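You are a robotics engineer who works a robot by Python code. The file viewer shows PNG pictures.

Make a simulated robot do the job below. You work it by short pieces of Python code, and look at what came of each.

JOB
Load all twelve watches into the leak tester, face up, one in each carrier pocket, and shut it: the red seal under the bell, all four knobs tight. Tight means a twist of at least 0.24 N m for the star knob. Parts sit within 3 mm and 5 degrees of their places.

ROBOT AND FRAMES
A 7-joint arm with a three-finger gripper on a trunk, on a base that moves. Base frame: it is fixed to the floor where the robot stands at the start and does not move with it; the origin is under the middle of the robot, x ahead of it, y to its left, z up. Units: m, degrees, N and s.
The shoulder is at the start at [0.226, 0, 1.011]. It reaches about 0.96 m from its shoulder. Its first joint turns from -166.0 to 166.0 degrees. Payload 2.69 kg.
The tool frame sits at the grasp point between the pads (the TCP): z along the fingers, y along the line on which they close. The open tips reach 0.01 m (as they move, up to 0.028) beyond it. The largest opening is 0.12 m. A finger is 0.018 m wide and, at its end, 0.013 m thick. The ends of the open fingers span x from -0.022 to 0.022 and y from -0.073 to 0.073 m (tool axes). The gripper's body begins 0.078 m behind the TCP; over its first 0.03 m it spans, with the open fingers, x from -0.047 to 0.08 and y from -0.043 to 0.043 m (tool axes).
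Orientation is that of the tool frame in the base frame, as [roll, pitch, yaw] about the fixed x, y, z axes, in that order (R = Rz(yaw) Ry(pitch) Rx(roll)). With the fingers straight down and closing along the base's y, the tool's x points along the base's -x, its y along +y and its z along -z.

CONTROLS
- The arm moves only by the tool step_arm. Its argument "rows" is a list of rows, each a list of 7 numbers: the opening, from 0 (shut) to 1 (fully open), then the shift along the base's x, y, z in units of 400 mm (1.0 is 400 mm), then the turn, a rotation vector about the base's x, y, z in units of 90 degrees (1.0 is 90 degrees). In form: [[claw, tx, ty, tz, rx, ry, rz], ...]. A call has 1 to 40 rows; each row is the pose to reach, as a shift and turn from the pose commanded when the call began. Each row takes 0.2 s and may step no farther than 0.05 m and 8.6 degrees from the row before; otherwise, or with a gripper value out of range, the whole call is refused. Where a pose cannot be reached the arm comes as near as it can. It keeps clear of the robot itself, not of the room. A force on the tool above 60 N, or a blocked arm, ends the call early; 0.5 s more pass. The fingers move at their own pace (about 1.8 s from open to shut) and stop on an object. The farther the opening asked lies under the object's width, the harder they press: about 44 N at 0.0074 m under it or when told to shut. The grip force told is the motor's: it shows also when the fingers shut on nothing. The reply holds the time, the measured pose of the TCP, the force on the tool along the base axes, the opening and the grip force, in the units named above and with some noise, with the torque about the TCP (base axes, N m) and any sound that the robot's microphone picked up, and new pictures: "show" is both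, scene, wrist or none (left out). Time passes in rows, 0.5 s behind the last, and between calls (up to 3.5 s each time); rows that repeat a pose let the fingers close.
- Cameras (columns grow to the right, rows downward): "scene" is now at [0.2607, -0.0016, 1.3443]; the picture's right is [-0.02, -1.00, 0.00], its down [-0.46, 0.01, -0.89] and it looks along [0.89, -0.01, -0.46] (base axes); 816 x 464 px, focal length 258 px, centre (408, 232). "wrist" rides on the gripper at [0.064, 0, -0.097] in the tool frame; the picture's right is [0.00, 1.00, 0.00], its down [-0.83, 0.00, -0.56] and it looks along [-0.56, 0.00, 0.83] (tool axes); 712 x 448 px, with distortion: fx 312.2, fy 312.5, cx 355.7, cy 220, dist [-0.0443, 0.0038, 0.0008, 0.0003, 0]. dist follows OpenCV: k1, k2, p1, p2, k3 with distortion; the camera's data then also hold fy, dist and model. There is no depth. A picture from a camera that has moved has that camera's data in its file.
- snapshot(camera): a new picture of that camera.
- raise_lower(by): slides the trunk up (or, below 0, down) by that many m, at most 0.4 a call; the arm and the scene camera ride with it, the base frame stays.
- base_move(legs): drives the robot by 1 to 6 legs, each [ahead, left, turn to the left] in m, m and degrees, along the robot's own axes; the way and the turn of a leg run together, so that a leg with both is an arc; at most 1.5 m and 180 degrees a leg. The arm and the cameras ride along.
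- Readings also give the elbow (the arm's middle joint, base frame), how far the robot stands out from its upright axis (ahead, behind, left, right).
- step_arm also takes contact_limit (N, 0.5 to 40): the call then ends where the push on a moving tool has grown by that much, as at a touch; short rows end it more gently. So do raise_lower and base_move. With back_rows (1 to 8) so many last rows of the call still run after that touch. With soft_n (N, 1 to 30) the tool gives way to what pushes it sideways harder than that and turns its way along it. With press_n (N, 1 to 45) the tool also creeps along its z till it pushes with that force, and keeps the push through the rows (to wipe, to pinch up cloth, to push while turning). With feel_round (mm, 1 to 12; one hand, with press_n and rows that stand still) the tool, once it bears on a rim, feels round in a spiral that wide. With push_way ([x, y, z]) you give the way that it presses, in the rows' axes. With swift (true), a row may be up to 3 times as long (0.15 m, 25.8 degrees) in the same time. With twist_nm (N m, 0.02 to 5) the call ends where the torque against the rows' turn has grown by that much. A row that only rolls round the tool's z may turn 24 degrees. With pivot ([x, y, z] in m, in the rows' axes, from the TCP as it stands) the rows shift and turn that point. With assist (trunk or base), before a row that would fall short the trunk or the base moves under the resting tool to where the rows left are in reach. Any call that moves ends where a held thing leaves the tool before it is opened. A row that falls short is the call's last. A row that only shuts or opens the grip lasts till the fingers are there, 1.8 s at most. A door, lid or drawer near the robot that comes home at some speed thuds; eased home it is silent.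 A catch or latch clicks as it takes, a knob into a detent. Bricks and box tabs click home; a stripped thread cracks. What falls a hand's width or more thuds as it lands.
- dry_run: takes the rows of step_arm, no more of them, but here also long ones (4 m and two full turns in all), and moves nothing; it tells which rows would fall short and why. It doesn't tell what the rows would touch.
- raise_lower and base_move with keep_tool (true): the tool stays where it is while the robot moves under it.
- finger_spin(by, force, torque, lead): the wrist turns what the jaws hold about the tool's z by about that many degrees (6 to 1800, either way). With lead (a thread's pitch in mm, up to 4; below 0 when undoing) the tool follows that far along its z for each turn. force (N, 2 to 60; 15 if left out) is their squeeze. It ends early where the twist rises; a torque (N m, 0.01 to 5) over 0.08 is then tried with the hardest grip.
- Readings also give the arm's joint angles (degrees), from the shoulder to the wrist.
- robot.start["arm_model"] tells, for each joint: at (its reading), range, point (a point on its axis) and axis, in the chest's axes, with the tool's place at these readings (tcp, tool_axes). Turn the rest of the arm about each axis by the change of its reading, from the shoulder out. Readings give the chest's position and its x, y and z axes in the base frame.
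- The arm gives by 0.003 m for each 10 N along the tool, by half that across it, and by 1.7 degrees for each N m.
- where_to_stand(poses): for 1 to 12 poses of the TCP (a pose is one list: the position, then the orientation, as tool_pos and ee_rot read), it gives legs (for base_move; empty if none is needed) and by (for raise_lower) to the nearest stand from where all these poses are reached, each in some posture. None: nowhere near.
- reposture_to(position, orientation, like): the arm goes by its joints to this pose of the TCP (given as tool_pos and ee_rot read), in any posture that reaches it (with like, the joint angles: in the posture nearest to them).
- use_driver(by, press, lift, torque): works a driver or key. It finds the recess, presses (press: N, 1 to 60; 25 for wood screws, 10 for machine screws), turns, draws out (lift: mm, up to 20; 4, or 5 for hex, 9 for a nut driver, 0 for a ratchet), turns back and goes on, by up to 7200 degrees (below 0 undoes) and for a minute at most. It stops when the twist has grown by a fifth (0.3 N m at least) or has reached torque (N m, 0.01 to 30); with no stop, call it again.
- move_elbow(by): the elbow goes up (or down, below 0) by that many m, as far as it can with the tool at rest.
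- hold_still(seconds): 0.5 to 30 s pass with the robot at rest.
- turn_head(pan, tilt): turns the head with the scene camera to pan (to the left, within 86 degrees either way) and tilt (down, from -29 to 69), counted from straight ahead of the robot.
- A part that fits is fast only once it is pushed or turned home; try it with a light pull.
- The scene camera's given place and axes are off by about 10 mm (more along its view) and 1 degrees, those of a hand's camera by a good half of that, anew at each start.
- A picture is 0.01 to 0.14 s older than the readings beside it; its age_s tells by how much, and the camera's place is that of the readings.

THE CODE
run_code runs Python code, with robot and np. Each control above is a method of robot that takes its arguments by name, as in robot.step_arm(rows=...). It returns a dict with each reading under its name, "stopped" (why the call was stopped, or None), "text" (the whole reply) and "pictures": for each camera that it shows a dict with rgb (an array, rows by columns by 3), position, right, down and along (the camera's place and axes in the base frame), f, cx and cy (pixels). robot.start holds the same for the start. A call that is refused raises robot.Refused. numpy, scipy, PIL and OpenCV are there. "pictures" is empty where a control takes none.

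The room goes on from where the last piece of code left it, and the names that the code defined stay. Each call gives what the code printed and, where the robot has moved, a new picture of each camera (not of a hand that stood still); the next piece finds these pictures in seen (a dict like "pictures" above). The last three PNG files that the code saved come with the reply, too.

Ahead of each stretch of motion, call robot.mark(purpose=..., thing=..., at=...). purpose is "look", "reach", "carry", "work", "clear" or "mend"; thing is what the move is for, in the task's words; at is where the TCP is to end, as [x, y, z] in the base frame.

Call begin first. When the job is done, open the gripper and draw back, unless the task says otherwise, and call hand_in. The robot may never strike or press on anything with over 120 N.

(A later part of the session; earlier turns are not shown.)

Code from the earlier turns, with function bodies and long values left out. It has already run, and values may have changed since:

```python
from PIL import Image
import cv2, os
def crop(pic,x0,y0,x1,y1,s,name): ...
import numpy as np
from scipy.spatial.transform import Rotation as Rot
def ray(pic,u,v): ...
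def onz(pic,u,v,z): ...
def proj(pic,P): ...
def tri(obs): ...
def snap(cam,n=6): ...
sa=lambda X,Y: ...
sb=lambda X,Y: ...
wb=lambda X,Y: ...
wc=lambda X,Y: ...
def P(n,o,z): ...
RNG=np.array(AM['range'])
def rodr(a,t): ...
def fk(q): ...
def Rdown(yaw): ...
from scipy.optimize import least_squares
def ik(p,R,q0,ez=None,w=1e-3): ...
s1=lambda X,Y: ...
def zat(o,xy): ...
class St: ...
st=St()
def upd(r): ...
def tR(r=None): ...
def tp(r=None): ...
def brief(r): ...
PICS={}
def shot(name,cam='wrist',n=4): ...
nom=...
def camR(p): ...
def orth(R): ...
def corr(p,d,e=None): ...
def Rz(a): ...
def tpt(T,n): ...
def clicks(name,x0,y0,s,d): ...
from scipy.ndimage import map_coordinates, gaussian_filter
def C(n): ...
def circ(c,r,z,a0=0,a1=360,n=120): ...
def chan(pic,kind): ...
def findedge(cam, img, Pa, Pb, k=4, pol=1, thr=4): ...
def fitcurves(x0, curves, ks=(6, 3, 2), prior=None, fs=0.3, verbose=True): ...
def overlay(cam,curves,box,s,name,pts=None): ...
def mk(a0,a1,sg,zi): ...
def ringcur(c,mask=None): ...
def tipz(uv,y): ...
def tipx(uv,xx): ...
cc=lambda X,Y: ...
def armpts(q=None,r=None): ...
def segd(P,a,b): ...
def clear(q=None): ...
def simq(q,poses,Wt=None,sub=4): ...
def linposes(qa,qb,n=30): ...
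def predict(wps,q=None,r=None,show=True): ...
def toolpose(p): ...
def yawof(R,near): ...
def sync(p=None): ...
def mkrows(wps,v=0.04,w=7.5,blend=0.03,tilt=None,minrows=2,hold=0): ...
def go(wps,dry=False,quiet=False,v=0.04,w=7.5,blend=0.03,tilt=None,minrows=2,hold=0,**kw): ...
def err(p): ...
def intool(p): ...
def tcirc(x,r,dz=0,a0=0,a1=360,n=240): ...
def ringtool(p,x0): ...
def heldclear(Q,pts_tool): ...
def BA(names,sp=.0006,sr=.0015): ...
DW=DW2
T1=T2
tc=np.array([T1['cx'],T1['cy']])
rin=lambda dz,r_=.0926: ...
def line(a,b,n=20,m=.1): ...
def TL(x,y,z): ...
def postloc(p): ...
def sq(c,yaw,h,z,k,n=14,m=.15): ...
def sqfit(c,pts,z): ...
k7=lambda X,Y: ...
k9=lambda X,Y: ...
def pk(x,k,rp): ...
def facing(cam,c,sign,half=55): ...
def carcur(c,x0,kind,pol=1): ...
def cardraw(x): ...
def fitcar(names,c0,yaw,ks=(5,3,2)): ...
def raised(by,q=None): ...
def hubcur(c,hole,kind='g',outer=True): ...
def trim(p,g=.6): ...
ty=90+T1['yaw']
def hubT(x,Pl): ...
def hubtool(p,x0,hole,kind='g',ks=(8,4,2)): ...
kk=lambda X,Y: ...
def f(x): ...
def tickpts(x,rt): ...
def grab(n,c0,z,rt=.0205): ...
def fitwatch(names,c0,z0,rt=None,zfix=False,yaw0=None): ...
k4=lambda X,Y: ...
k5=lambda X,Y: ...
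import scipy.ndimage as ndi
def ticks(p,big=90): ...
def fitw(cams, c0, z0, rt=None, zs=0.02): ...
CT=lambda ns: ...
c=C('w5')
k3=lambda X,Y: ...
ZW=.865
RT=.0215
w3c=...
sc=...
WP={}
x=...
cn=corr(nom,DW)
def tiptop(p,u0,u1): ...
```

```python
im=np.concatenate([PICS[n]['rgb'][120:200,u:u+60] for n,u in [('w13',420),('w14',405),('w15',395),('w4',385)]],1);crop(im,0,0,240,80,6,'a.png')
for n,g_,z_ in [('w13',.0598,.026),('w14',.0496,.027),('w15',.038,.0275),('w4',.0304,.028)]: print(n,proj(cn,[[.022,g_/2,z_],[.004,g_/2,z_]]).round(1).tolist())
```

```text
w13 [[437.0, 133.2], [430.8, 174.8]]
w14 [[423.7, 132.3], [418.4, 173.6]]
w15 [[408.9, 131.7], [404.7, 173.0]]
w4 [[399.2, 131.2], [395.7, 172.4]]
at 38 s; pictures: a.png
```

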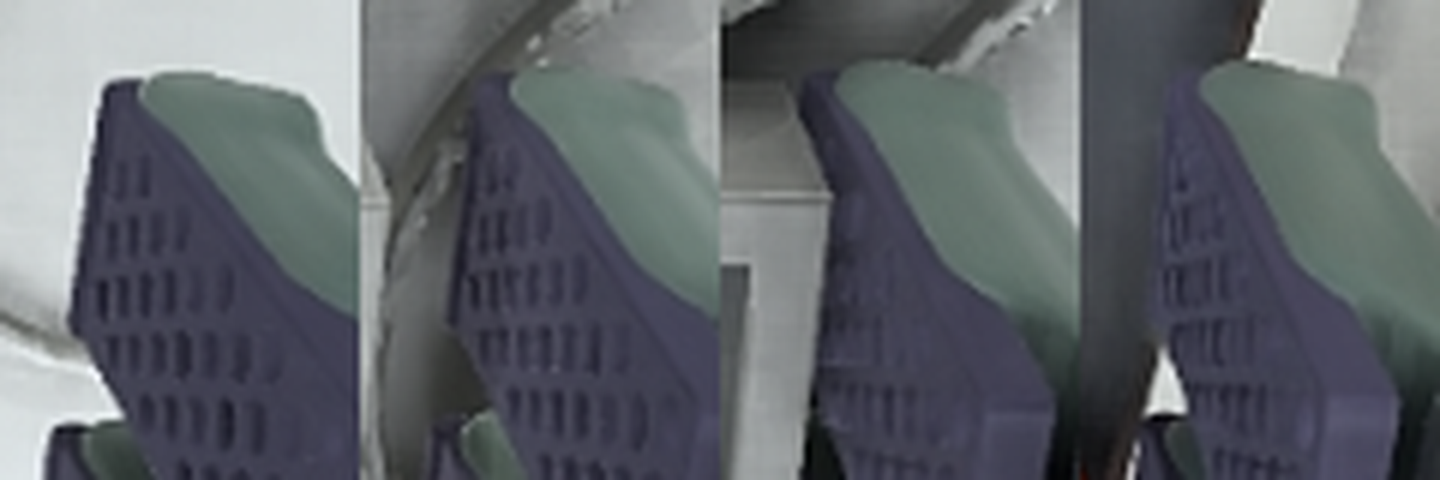

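```python
CROWN={k:WP[k][2] for k in WP};CROWN[(2,1)]+=180;CROWN[(2,2)]+=180;CROWN[(0,2)]-=90
def u2(a): return np.array([np.cos(np.radians(a)),np.sin(np.radians(a))])
def safe(wps,lim=.085):
    res=predict(wps,show=False);m=np.min([c for _,c in res]);q=res[-1][0]
    print('predicted clearance',m,'end q',q.round(0));assert m>lim,'arm too near the rods'
k=(0,0);psi=CROWN[k]+90;g=WP[k][:2]+.002*u2(CROWN[k])
a=st.cp.copy()
wps=[[a[0],a[1],1.05,ty,.05],[a[0]+.02,a[1]-.04,1.075,ty,.052],[.84,-.29,1.07,psi,.058],[*g,.99,psi,.058],[*g,.925,psi,.058]]
safe(wps+[[*g,.885,psi,.058]])
robot.mark(purpose='clear',thing='white carrier',at=[a[0],a[1],1.05])
r=go([[*a,ty,.05]],minrows=1,quiet=True)
robot.mark(purpose='reach',thing='watch',at=[*g,.885])
r=go(wps)
p=shot('a00');shot('s16','scene');err(p);print(clear())
p['ticks']=ticks(p);x,n,res=fitw([(C(p),p['ticks'])],WP[k][:2],ZW,rt=RT);print(x,n,res)
def rect(c,ce,z,half,ppm,yaw=0):
    n=int(2*half*ppm);a=(np.arange(n)+.5)/ppm-half;X,Y=np.meshgrid(a,-a);Pl=np.stack([X.ravel(),Y.ravel(),0*X.ravel()],1)@Rz(yaw).T+[ce[0],ce[1],z]
    uv=proj(c,Pl).reshape(n,n,2).astype(np.float32);return cv2.remap(c['rgb'],uv[...,0],uv[...,1],cv2.INTER_CUBIC)
im=rect(C(p),x,x[3]-.008,.04,12000,x[2])
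for r_ in(.0235,.0275,.0326): cv2.circle(im,(480,480),int(r_*12000),(0,255,0),1)
Image.fromarray(im).save('a.png')
crop(PICS['s16'],160,190,330,340,7,'b.png')
```

```text
predicted clearance 0.131 end q [-61. 118.  93. 120.  66.  74.  35.]
t 42.6 pos [0.8922, -0.3783, 0.9246] rot [-179.9, 0.1, -89.4] yaw 90.6 F [0.4, -0.1, 0.0] T [0.0, 0.0, -0.03] gap 0.0576 gf 0.0 
  q [-61.2, 106.7, 80.2, 117.4, 70.9, 90.8, 31.3] elbow [0.6713, -0.0922, 1.1447] stopped None
  extra {"joints allow a turn about the tool's z of": [140.0, -210.0]}
cam-derived minus commanded: mm [1.9 0.4 0. ] deg [ 0.13 -0.14  0.22]
[0.096 0.115]
[ 0.889  -0.3792  0.4817  0.8667  0.0215] [12] 0.36
at 43 s; pictures: scene, wrist, a.png, b.png
```

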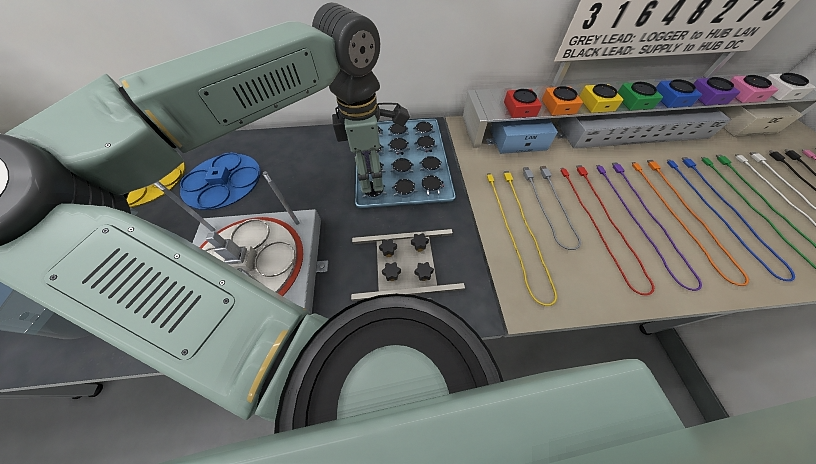

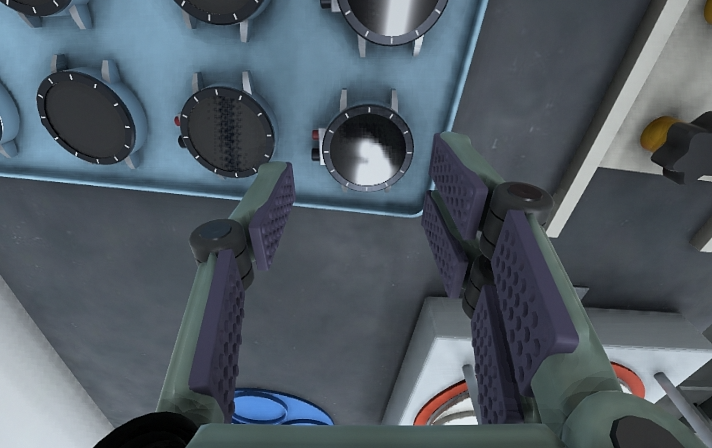

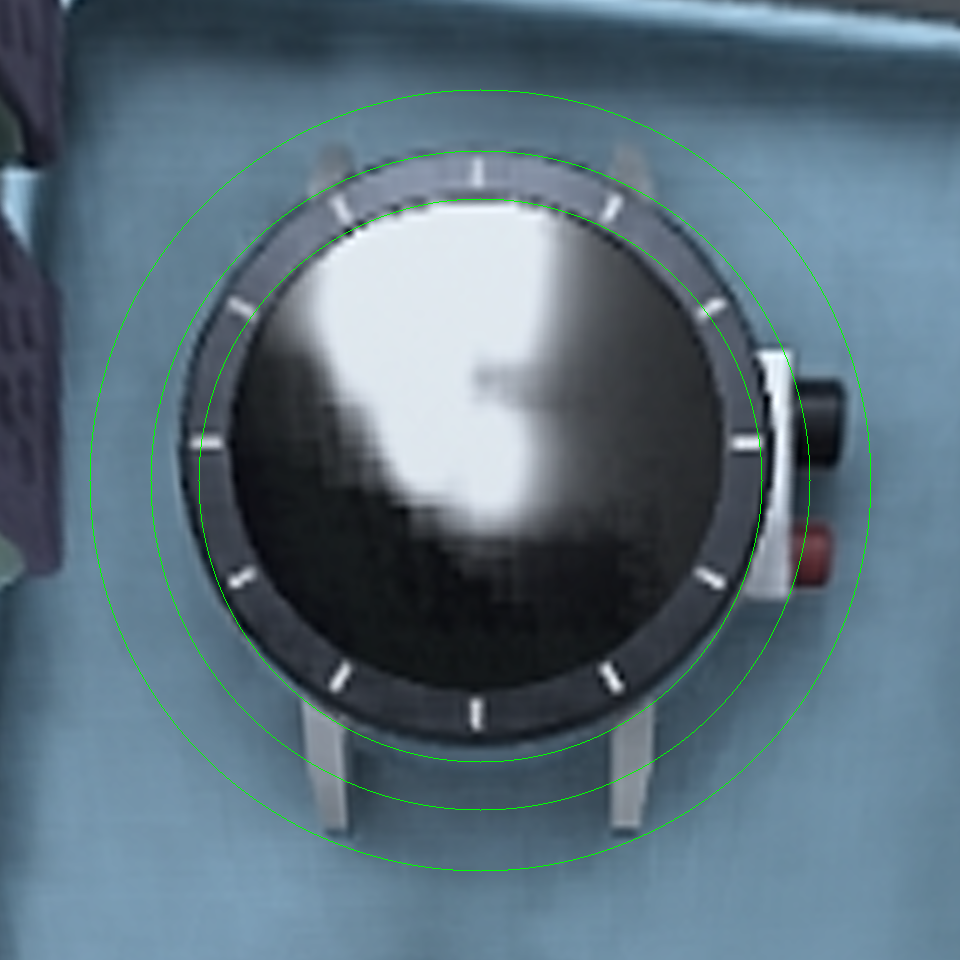

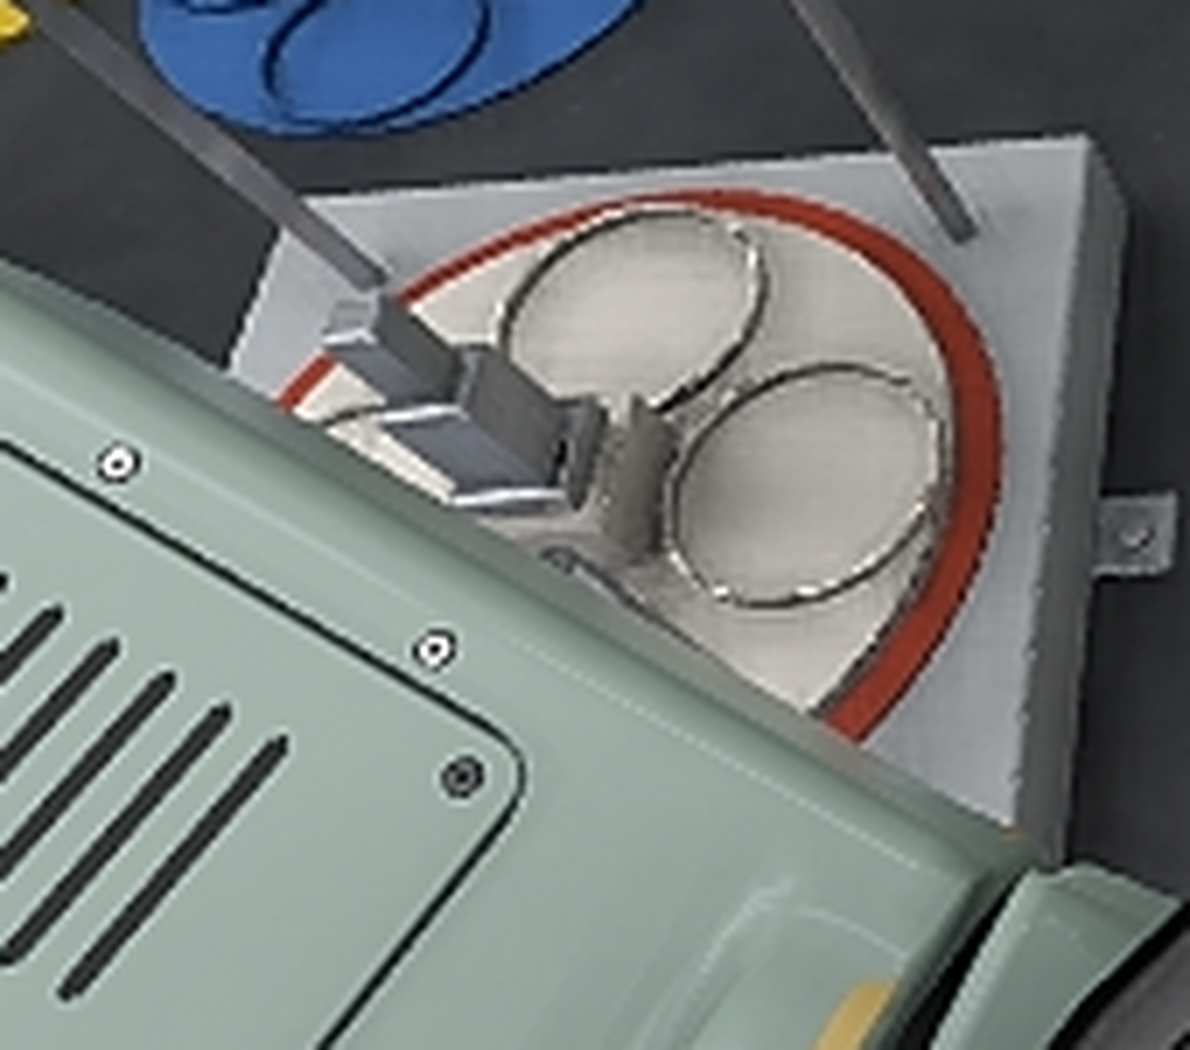

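```python
Rc=np.array(st.r['chest axes']).T;pc=np.array(st.r['chest position'])
DATA=[([-57.8,117.7,58.9,113.6,51.1,103.4,26.4],[[.818,-.44,1.088,84.8],[.7942,-.4115,.955,94.6]],[-65.6,109.8,69.6,131.9,61.8,91.1,14.8],1.4),
([-66.0,108.4,72.7,134.6,65.3,88.7,13.8],[[.7925,-.411,.929,94.7],[.81,-.405,1.0,94.6],[.835,-.385,1.072,94.6],[.84,-.25,1.075,94.6],[.829,-.123,1.072,94.6]],[-91.6,111.7,65.7,101,63,107.8,66.7],3),
([-91.6,111.7,65.7,101,63,107.8,66.7],[[.829,-.123,1.072,94.6],[.827,-.123,.934,94.6]],[-95.5,101.4,76.5,115.2,74.5,95.8,63.1],1.5),
([-95.9,100.5,77.2,116.1,76.2,94.4,63.0],[[.829,-.123,.924,94.6],[.832,-.124,.99,94.6]],[-93.3,105.8,72.0,109.6,69.1,100.8,64.3],1),
([-94.9,111.4,75.6,109.7,65.3,95.5,66.5],[[.832,-.124,.99,94.6],[.93,-.165,1.0,97],[1.011,-.217,.95,99.9]],[-60.8,108.4,87.8,85.1,72.2,93.9,54.9],1.6),
([-61.5,104.1,91.5,88.5,75.8,89.0,53.0],[[1.011,-.217,.888,99.9],[1.011,-.217,.94,99.9],[.96,-.2,1.075,95],[.86,-.17,1.085,90],[.7334,-.13,1.085,84.6],[.7334,-.13,1.04,84.6]],[-108.2,107.8,60.3,118.5,58.8,105.6,75.7],3.2),
([-109.6,100.4,71.9,128.1,70.5,97.4,73.6],[[.733,-.131,.932,84.6],[.733,-.131,1.05,84.6],[.753,-.171,1.075,84.6],[.84,-.29,1.07,90],[.891,-.379,.99,90.4],[.891,-.379,.925,90.4]],[-61.2,106.7,80.2,117.4,70.9,90.8,31.3],3.2)]
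def simq2(q,poses,mode,par,dt):
    q=np.array(q,float);out=[]
    for (p,R) in poses:
        for it in range(2):
            a,b,pts,ax=fk(q);e=np.r_[p-a,Rot.from_matrix(R@b.T).as_rotvec()];J=np.r_[np.cross(ax,a-pts).T,ax.T]
            dq=np.linalg.pinv(J)@e;lo=q-RNG[:,0];hi=RNG[:,1]-q
            if it==0:
                n=np.linalg.svd(J)[2][-1]
                if mode=='bar':
                    g=np.maximum(0,par[0]-lo)-np.maximum(0,par[0]-hi);dq=dq+np.radians(n*(n@g)*min(par[1]*dt,1))
                if mode=='mid':
                    z=(q-RNG.mean(1))/(np.diff(RNG,axis=1)[:,0]/2);g=-np.sign(z)*np.abs(z)**par[0];dq=dq+np.radians(n*(n@g)*par[1]*dt)
                if mode=='wln':
                    d=np.where(dq>0,hi,lo);w=1+par[1]*(par[0]/np.maximum(d,.5))**2;Wi=np.diag(1/w);dq=Wi@J.T@np.linalg.solve(J@Wi@J.T,e)
            q=np.clip(q+np.degrees(dq),RNG[:,0],RNG[:,1])
        out.append(q.copy())
    return np.array(out)
def pathposes(W,Rc,pc,step=.012):
    W=np.array([w[:4] for w in W],float);out=[]
    for a,b in zip(W[:-1],W[1:]):
        n=int(max(np.linalg.norm(b[:3]-a[:3])/step,abs(b[3]-a[3])/2.5,1))
        out+=[(Rc.T@((a+(b-a)*t)[:3]-pc),Rc.T@Rdown((a+(b-a)*t)[3])) for t in np.linspace(0,1,n+1)[1:]]
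    return out
def test(mode,par):
    e=[]
    for q0,W,q1,T in DATA:
        ps=pathposes(W,Rc,pc);e.append(simq2(q0,ps,mode,par,T/len(ps))[-1][1]-q1[1])
    return np.round(e,1)
for mode,par in [('bar',(0,0)),('bar',(10,20)),('bar',(12,20)),('bar',(15,5)),('bar',(20,2)),('mid',(7,30)),('mid',(11,100)),('wln',(15,1)),('wln',(25,1)),('wln',(40,1))]: print(mode,par,test(mode,par))
```

```text
bar (0, 0) [ 0.3 -7.4  0.2  0.1  2.2 -2.7 13.8]
bar (10, 20) [-2.   1.1  1.5  0.1  2.2  3.   3.1]
bar (12, 20) [-3.4  1.8  2.9  0.1  0.9  3.6  0.9]
bar (15, 5) [-3.9  0.6  2.9  0.2 -0.9  2.4 -0.4]
bar (20, 2) [-3.8 -2.4  2.4  1.4 -1.5 -0.1  1.2]
mid (7, 30) [-1.6 -3.9  2.3  1.3  0.5 -0.9  6. ]
mid (11, 100) [-2.7  0.8  4.   2.4 -0.5  2.7  0.5]
wln (15, 1) [ 0.3 -2.2  0.2  0.6  1.4  0.1  7.7]
wln (25, 1) [ 0.2 -0.1  0.1  0.9  0.8  1.3  5. ]
wln (40, 1) [ 0.1  1.6 -0.   1.2  0.2  2.1  2.5]
at 43 s; pictures: none, as the robot has not moved
```

```python
def sil(n,a,b):
    p=PICS[n];pts,_=armpts(p['q']);o,d1=ray(p,*a);_,d2=ray(p,*b);N=np.cross(d1,d2);N/=np.linalg.norm(N)
    ax=(pts[2]-pts[1])/0.108;_,_,_,axs=fk(p['q']);e=Rc@axs[3];f_=np.cross(ax,e)
    print(n,'dist at .13/.2/.28',[round(float(np.dot(pts[1]+ax*s-o,N)),4) for s in(.13,.2,.28)],'normal in (elbow axis, other)',np.round([N@e,N@f_],2),'down in same',np.round([-e[2],-f_[2]],2))
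sil('s16',(130,221),(303,313));sil('s16',(20,277),(248,417))
sil('s4',(110,176),(316,298));sil('s4',(20,300),(247,418))
for par in [(50,1),(60,1)]: print(par,test('wln',par))
def predict(wps,q=None,show=True,start=None):
    Rc=np.array(st.r['chest axes']).T;pc=np.array(st.r['chest position'])
    q=np.array(st.r['joint angles'] if q is None else q,float);cur=np.r_[st.cp,st.cyaw] if start is None else np.array(start[:4]);res=[]
    for w in wps:
        Q=simq2(q,pathposes([cur,w],Rc,pc),'wln',(55,1),0);q=Q[-1];cl=np.min([clear(x) for x in Q],0);cur=np.array(w[:4],float);res.append((q,cl))
        if show: print(cur.round(3),q.round(0),'clear',cl)
    return res
q0=[-109.6,100.4,71.9,128.1,70.5,97.4,73.6]
for k in WP:
    g=WP[k][:2];psi=(CROWN[k]+90)%180 if k!=(0,2) else 177
    res=predict([[.733,-.131,1.05,84.6],[.753,-.171,1.075,84.6],[.84,-.29,1.07,psi],[*g,.95,psi],[*g,.885,psi]],q=q0,start=[.733,-.131,.932,84.6],show=False)
    print(k,res[-2][0][:2].round(0),res[-2][1],res[-1][0][:2].round(0),res[-1][1])
```

```text
s16 dist at .13/.2/.28 [0.0418, 0.0479, 0.0549] normal in (elbow axis, other) [-0.08  0.99] down in same [0.94 0.16]
s16 dist at .13/.2/.28 [-0.0411, -0.0312, -0.0198] normal in (elbow axis, other) [-0.38  0.91] down in same [0.94 0.16]
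s4 dist at .13/.2/.28 [0.0487, 0.0517, 0.0553] normal in (elbow axis, other) [-0.39  0.92] down in same [0.76 0.46]
s4 dist at .13/.2/.28 [-0.0449, -0.0394, -0.0331] normal in (elbow axis, other) [-0.69  0.72] down in same [0.76 0.46]
(50, 1) [ 0.   2.2 -0.2  1.2 -0.1  2.3  1.3]
(60, 1) [-0.1  2.7 -0.3  1.3 -0.3  2.4  0.5]
(0, 0) [-62. 109.] [0.103 0.128] [-61. 104.] [0.09 0.1 ]
(1, 0) [-53. 108.] [0.083 0.133] [-53. 103.] [0.066 0.089]
(2, 0) [-43. 106.] [0.073 0.12 ] [-44. 101.] [0.053 0.082]
(3, 0) [-31. 104.] [0.078 0.101] [-33. 100.] [0.069 0.07 ]
(0, 1) [-52. 112.] [0.099 0.154] [-52. 108.] [0.082 0.117]
(1, 1) [-44. 109.] [0.085 0.136] [-44. 105.] [0.066 0.097]
(2, 1) [-35. 107.] [0.084 0.118] [-36. 102.] [0.069 0.083]
(3, 1) [-25. 105.] [0.086 0.102] [-26. 100.] [0.071 0.071]
(0, 2) [-42. 115.] [0.106 0.166] [-41. 110.] [0.09  0.129]
(1, 2) [-35. 110.] [0.095 0.137] [-35. 105.] [0.082 0.102]
(2, 2) [-26. 108.] [0.093 0.117] [-27. 103.] [0.087 0.086]
(3, 2) [-17. 105.] [0.092 0.113] [-18. 101.] [0.084 0.085]
at 43 s; pictures: none, as the robot has not moved
```

```python
def tickT(x,rt=RT,R0=None):
    a=np.radians(x[2]+30*np.arange(12));Pl=np.stack([rt*np.cos(a),rt*np.sin(a),0*a],1)
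    if len(x)>4: Pl=Pl@Rot.from_rotvec([x[4],x[5],0]).as_matrix().T
    return Pl+[x[0],x[1],x[3]]
def tickfind(c,x):
    # sample a patch round each tick in the dial's plane; centroid of what is brighter than the bezel beside it
    I=c['rgb'].astype(float).min(2);Pt=tickT(x);ce=np.array([x[0],x[1],x[3]]);out=[];ok=[]
    rr=np.arange(-.0017,.00171,.0002);tt=np.arange(-.0026,.00261,.0002)
    for Pk in Pt:
        er=(Pk-ce)/RT;et=np.cross([0,0,1],er);G=Pk+rr[:,None,None]*er+tt[None,:,None]*et
        uv=proj(c,G.reshape(-1,3)).reshape(len(rr),len(tt),2)
        if uv.min()<1 or uv[...,0].max()>I.shape[1]-2 or uv[...,1].max()>I.shape[0]-27: out.append([0,0]);ok.append(False);continue
        V=map_coordinates(I,[uv[...,1],uv[...,0]],order=1);bg=(V[:,:3].mean(1)+V[:,-3:].mean(1))/2;D=V-bg[:,None]
        w=np.clip(D-.3*D.max(),0,None);good=D.max()>35 and np.abs(V[6:11,:3].mean()-V[6:11,-3:].mean())<25
        out.append((uv*w[...,None]).sum((0,1))/(w.sum()+1e-9));ok.append(good)
    return np.array(out),np.array(ok)
def refine(c,x,zs=.003,tilt=False,ts=.02):
    x=np.r_[x[:4],0,0] if tilt else np.array(x[:4]);z0=x[3]
    for it in range(4):
        uv,ok=tickfind(c,x)
        s=least_squares(lambda y:np.r_[(proj(c,tickT(y))-uv)[ok].ravel(),.2*(y[3]-z0)/zs,.2*y[4:]/ts],x,x_scale='jac',loss='cauchy',f_scale=.3);x=s.x
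    return x,int(ok.sum()),round(float(np.median(np.abs(s.fun))),2)
p=PICS['a00'];c=C(p);x=fitw([(c,p['ticks'])],WP[(0,0)][:2],ZW,rt=RT)[0]
print(refine(c,x));print(refine(c,x,tilt=True))
for n in['w4','w5','w6']: print(refine(C(n),x))
```

```text
(array([ 0.8891, -0.3791,  0.4177,  0.8664]), 12, 0.05)
(array([ 0.8891, -0.3792,  0.3622,  0.8665, -0.0029, -0.0055]), 12, 0.03)
(array([ 0.8886, -0.378 ,  0.4428,  0.8653]), 12, 0.06)
(array([ 0.8894, -0.3787,  0.3831,  0.8654]), 12, 0.1)
(array([ 0.8902, -0.3783,  0.4823,  0.8654]), 12, 0.06)
at 43 s; pictures: none, as the robot has not moved
```

```python
def relsync(p):
    t,R=toolpose(p);st.cp=t;st.cR=Rot.from_rotvec(.7*Rot.from_matrix(R@st.cR.T).as_rotvec()).as_matrix()@st.cR;st.cyaw=yawof(st.cR,st.cyaw)
def locwatch(p,k):
    c=C(p);x=np.r_[WP[k][:2],CROWN[k],ZW+.0005];p['ticks']=ticks(p);f_=fitw([(c,p['ticks'])],x[:2],ZW,rt=RT)[0]
    x[:2]=f_[:2];x[3]=f_[3];x[2]+=(f_[2]-x[2]+15)%30-15
    x,n,res=refine(c,x);print('watch',k,x,n,res);assert n>=7 and res<.25 and np.linalg.norm(x[:2]-WP[k][:2])<.006
    return x
def watchtool(p,x0):
    c=intool(p);x,n,res=refine(c,x0,tilt=True);return x,n,res
k=(0,0);x=locwatch(p,k);relsync(p);psi=x[2]+90;g=x[:2]+.0032*u2(x[2]);zg=x[3]+.0197
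predict([[*g,zg,psi]])
r=go([[*g,zg+.018,psi,.0605],[*g,zg,psi,.0605]],v=.02,blend=.008)
p=shot('b00');err(p)
t,R=toolpose(p);x2,n,res=refine(C(p),x);print(x2,n,res,'in tool',R.T@(np.r_[x2[:2],x2[3]]-t))
crop(p,240,90,490,300,5,'a.png')
```

```text
watch (0, 0) [ 0.8891 -0.3791  0.4177  0.8664] 12 0.05
[ 0.892 -0.379  0.886 90.418] [-61. 104.  84. 119.  75.  88.  30.] clear [0.088 0.098]
t 43.7 pos [0.8922, -0.3782, 0.8886] rot [-179.9, 0.1, -89.4] yaw 90.6 F [1.2, -1.7, 3.9] T [0.03, 0.12, 0.12] gap 0.0605 gf 0.0 
  q [-60.9, 104.4, 84.3, 119.4, 74.8, 87.8, 30.2] elbow [0.6759, -0.086, 1.127] stopped None
  extra {"joints allow a turn about the tool's z of": [140.0, -210.0]}
cam-derived minus commanded: mm [-0.4  0.7  1.9] deg [ 0.14 -0.07  0.23]
[ 0.8888 -0.3782  0.4735  0.8664] 12 0.04 in tool [-0.0002  0.0031  0.0215]
at 44 s; pictures: scene, wrist, a.png
```

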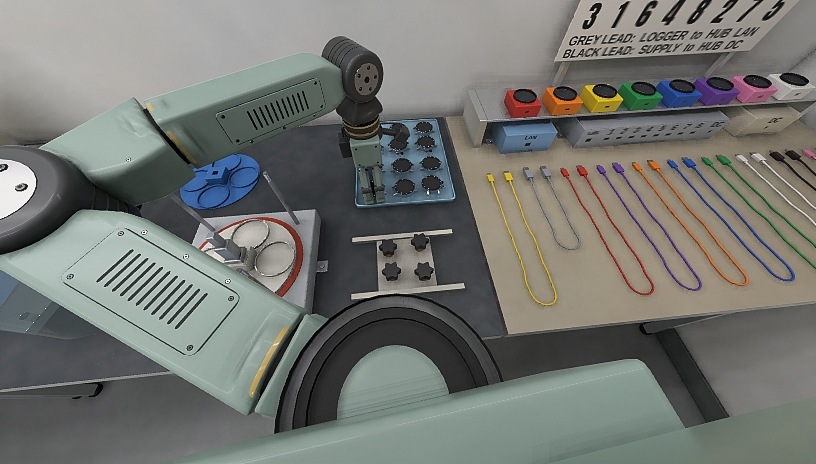

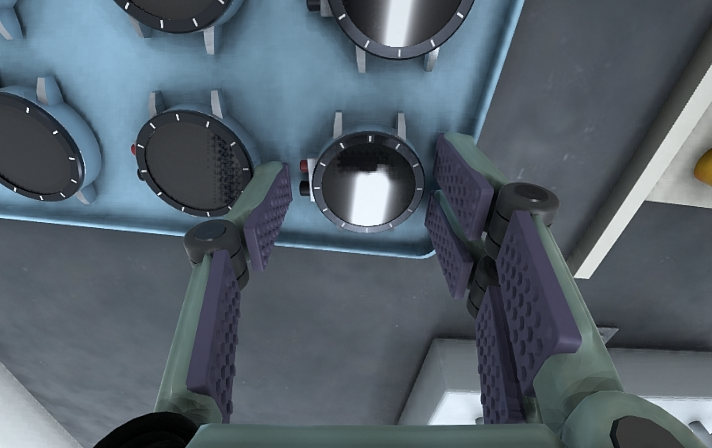

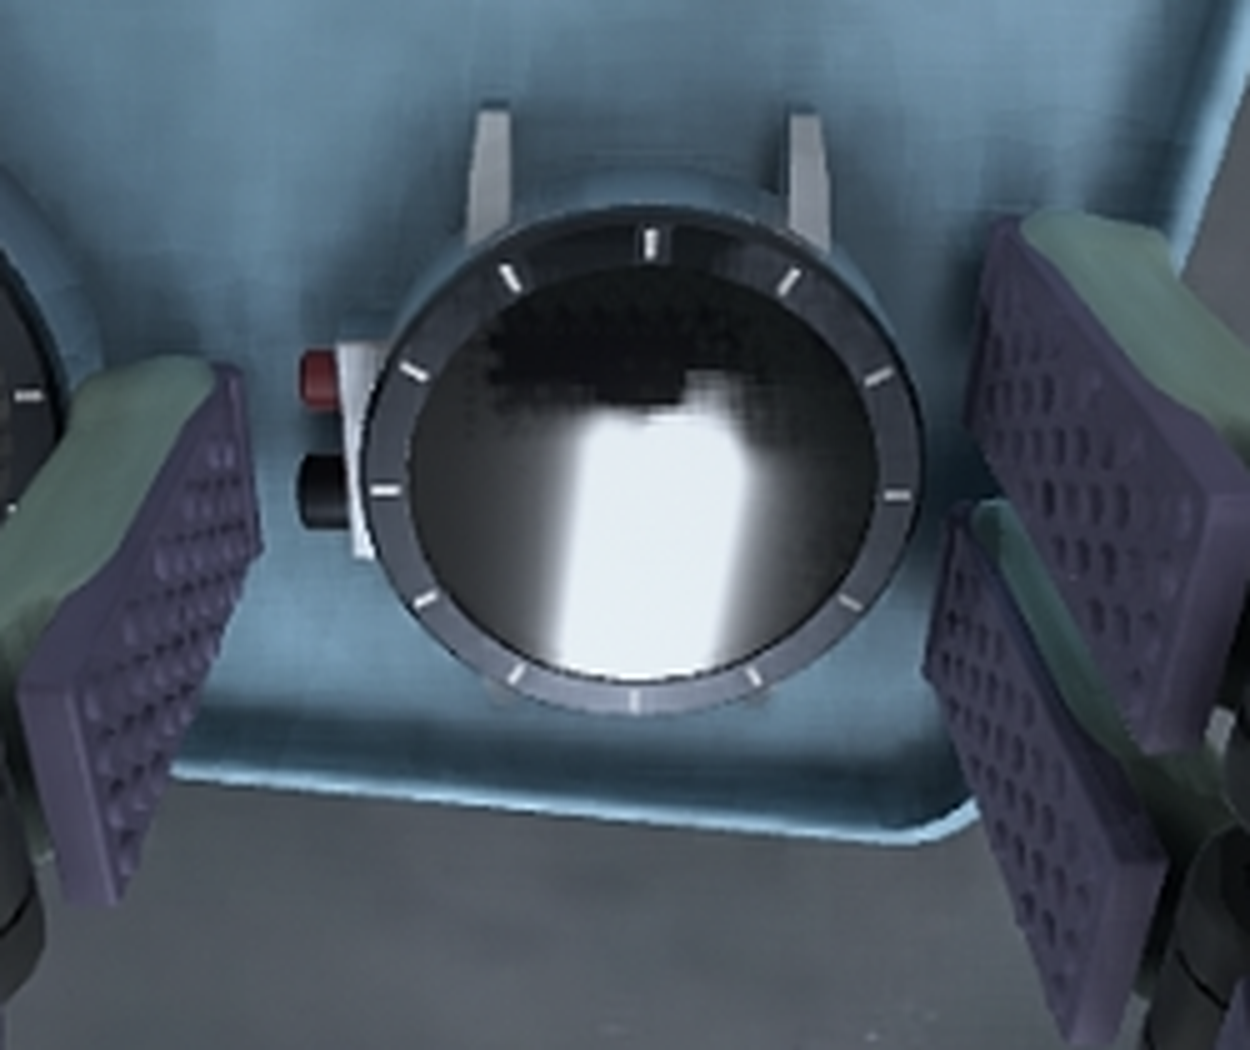

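```python
kb=lambda X,Y:(240+X/5-.5,90+Y/5-.5)
# bright rim line, near side and left side, in several views
def ridge(c,Pa,Pb,k=6):
    I=c['rgb'].astype(float).mean(2);a=proj(c,Pa);b=proj(c,Pb);t=np.gradient(a,axis=0);t/=np.linalg.norm(t,axis=1)[:,None];n=np.stack([-t[:,1],t[:,0]],1)
    s=np.arange(-k,k+.01,.25);U=a[:,None]+s[None,:,None]*n[:,None];V=map_coordinates(I,[U[...,1],U[...,0]],order=3);return a+s[V.argmax(1)][:,None]*n
for z in[.856,.858,.860,.862]:
    print(z,'left rim',[onz(C(n),*uv,z)[:2].round(4).tolist() for n,uv in[('b00',kb(640,812)),('w5',(600/4.5,1245/4.5)),('w3',(1150/4,745/4)),('w4',(900/4.5,957/4.5))]])
    print(z,'near rim',[onz(C(n),*uv,z)[:2].round(4).tolist() for n,uv in[('b00',kb(1215,120)),('w5',(1055/4.5,700/4.5)),('w3',(1341/4,500/4)),('w4',(1258/4.5,600/4.5))]])
crop(PICS['b00'],420,0,560,150,8,'a.png')
```

```text
0.856 left rim [[0.8869, -0.3348], [0.91, -0.3408], [0.9089, -0.3379], [0.9061, -0.3391]]
0.856 near rim [[0.8437, -0.4073], [0.8439, -0.4174], [0.8443, -0.405], [0.8441, -0.4044]]
0.858 left rim [[0.887, -0.3365], [0.9082, -0.3429], [0.9084, -0.3389], [0.905, -0.3405]]
0.858 near rim [[0.8445, -0.4078], [0.8432, -0.4183], [0.8441, -0.4056], [0.8437, -0.4051]]
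0.86 left rim [[0.8871, -0.3382], [0.9063, -0.3451], [0.9078, -0.3399], [0.904, -0.3418]]
0.86 near rim [[0.8453, -0.4083], [0.8424, -0.4192], [0.8439, -0.4062], [0.8433, -0.4058]]
0.862 left rim [[0.8873, -0.3398], [0.9045, -0.3472], [0.9072, -0.3409], [0.9029, -0.3432]]
0.862 near rim [[0.8461, -0.4089], [0.8416, -0.4201], [0.8438, -0.4068], [0.8428, -0.4066]]
at 44 s; pictures: a.png
```

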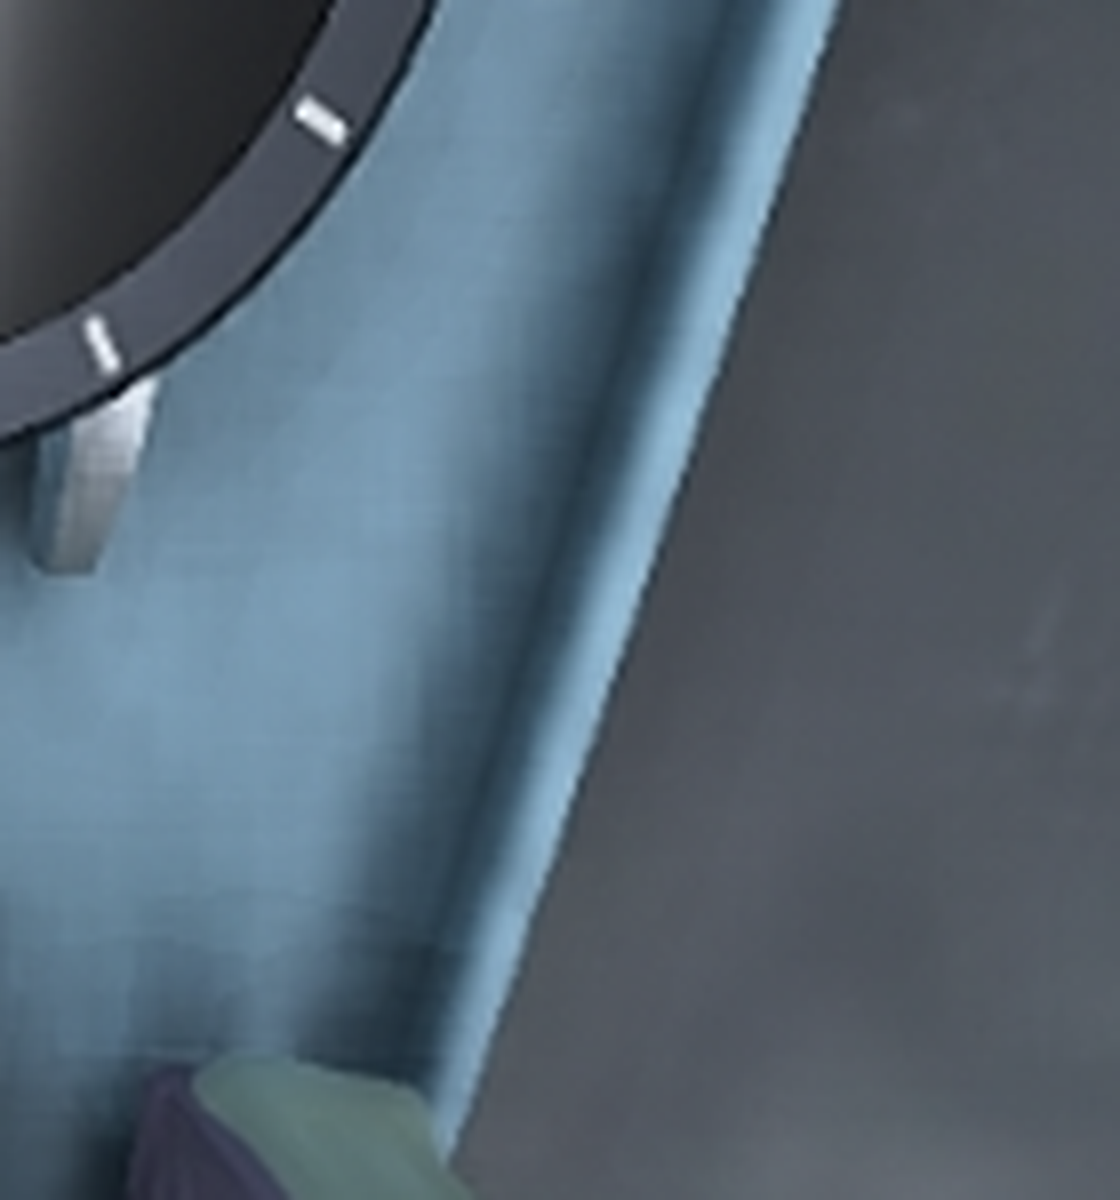

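```python
a=st.cp.copy();a[0]+=.0006
r=go([[a[0],a[1],a[2]+.003,psi,.0555]],minrows=1,quiet=True)
r=go([[*a,psi,.0555]],minrows=1,hold=1)
p=shot('b00b');t,R=toolpose(p);x2,n,res=refine(C(p),x);print(x2,n,res,'in tool',R.T@(np.r_[x2[:2],x2[3]]-t))
```

```text
t 44.9 pos [0.8915, -0.379, 0.8853] rot [-179.9, 0.1, -89.4] yaw 90.6 F [0.2, 0.4, 0.2] T [-0.01, 0.01, 0.0] gap 0.0557 gf 0.0 
  q [-60.9, 104.4, 84.4, 119.4, 74.9, 87.8, 30.2] elbow [0.6772, -0.0883, 1.1257] stopped None
  extra {"joints allow a turn about the tool's z of": [140.0, -210.0]}
[ 0.8877 -0.3786  0.4716  0.8663] 12 0.06 in tool [0.0001 0.0033 0.0202]
at 45 s; pictures: scene, wrist
```

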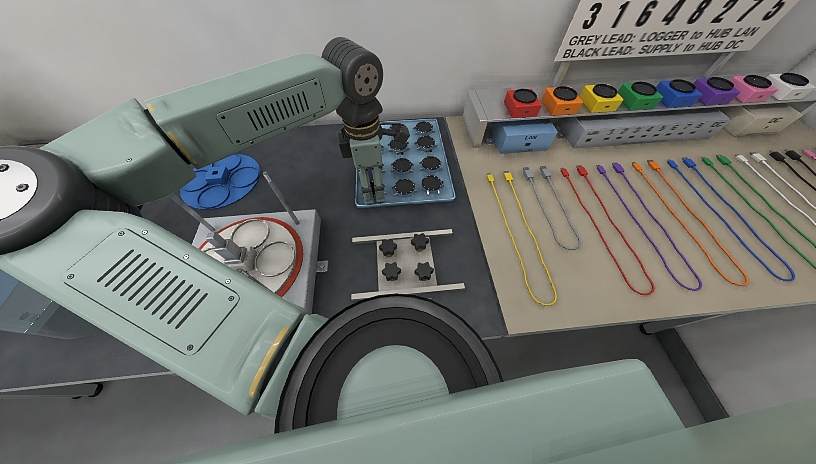

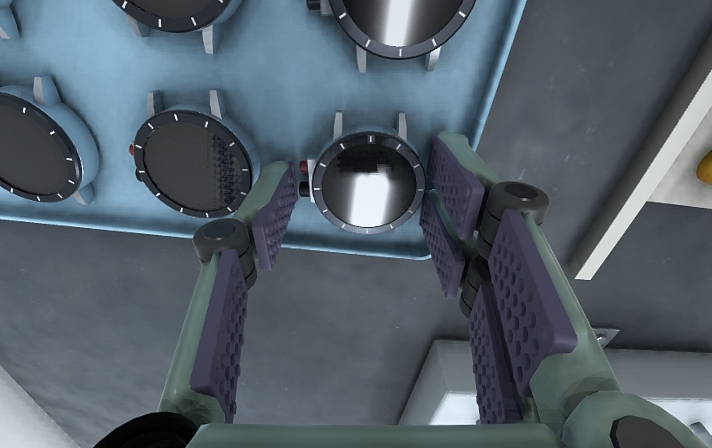

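```python
r=go([[*a,psi,.048]],minrows=1,hold=2)
p=shot('c00');t,R=toolpose(p);x2,n,res=refine(C(p),x,tilt=True);print(x2,n,res,'in tool',R.T@(np.r_[x2[:2],x2[3]]-t))
crop(p,240,90,490,300,5,'a.png')
```

```text
t 46.1 pos [0.8916, -0.3791, 0.8855] rot [-179.9, 0.1, -89.4] yaw 90.6 F [0.0, -1.1, -0.5] T [-0.02, 0.01, 0.02] gap 0.053 gf 20.9 
  q [-60.9, 104.4, 84.4, 119.4, 74.9, 87.8, 30.2] elbow [0.6772, -0.0883, 1.1257] stopped None
  extra {'mean force': [0.25, -0.23, 0.35], "joints allow a turn about the tool's z of": [140.0, -210.0]}
[ 0.8874 -0.3786  0.6258  0.8663  0.0041  0.0029] 12 0.06 in tool [-0.      0.0036  0.0204]
at 46 s; pictures: scene, wrist, a.png
```

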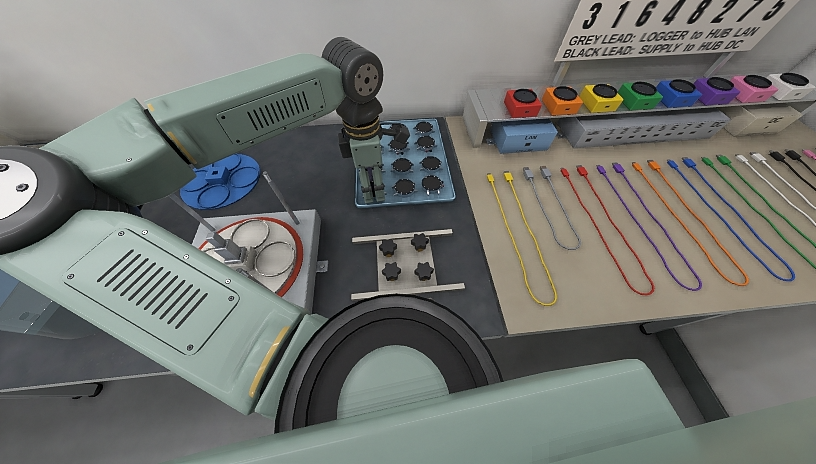

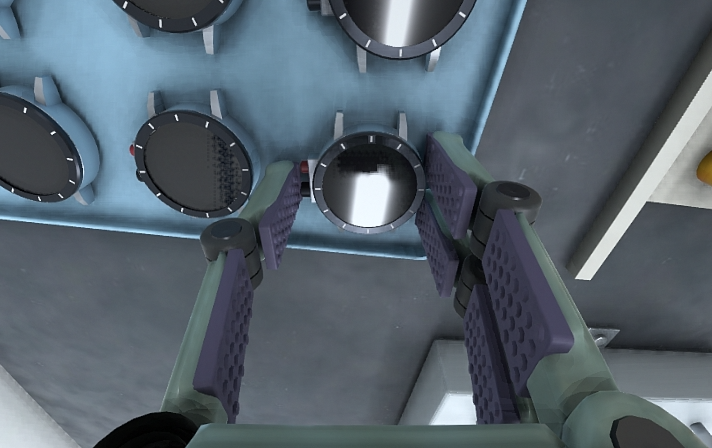

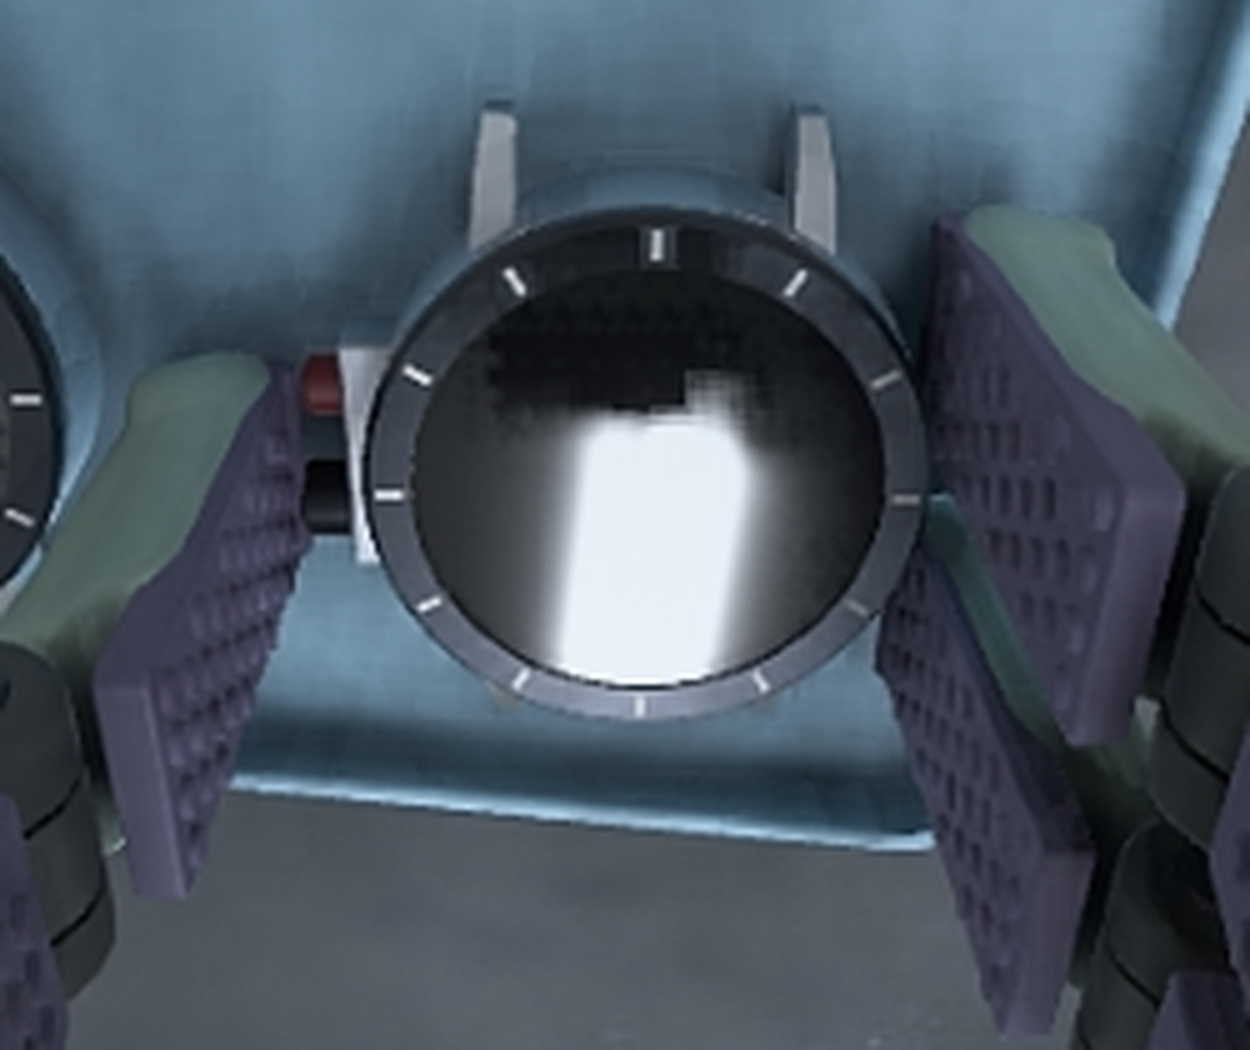

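```python
ZF={0:.897,1:.931,2:.965}   # pocket floors
HWAT=.0135
def pocket(j): return tc+.056*u2(T1['yaw']+j)
def carry(j,lev,psi2,off,GW=.048):
    a=st.cp.copy();pc_=pocket(j);tg=pc_-(Rdown(psi2)@off)[:2];zh=ZF[lev]+HWAT+off[2]+.009
    ent=np.array([.80,-.275]);y0=st.cyaw
    wps=[[a[0],a[1],a[2]+.04,y0,GW],[*(a[:2]*.45+ent*.55),1.045,y0+(psi2-y0)*.45,GW],[*ent,1.078,y0+(psi2-y0)*.7,GW],[*tg,1.078,psi2,GW],[*tg,zh,psi2,GW]]
    robot.mark(purpose='carry',thing='watch',at=[*tg,zh-.009])
    safe(wps,.078)
    return go(wps,blend=.025)
r=carry(90,0,ty,np.array([0,.0036,.0204]))
p=shot('d00');err(p)
crop(p,200,40,530,320,4,'a.png')
```

```text
predicted clearance 0.091 end q [-111.  105.   76.  119.   70.   95.   84.]
t 50.0 pos [0.7411, -0.0763, 0.9378] rot [-179.8, 0.2, -95.6] yaw 84.4 F [0.5, -0.4, -0.1] T [-0.02, 0.0, 0.01] gap 0.053 gf 20.8 
  q [-111.0, 103.0, 74.8, 119.8, 71.4, 96.1, 83.6] elbow [0.385, -0.034, 1.1274] stopped None
  extra {"joints allow a turn about the tool's z of": [90.0, -60.0]}
cam-derived minus commanded: mm [-0.4 -0.5 -0.9] deg [ 0.22 -0.21 -0.12]
at 50 s; pictures: scene, wrist, a.png
```

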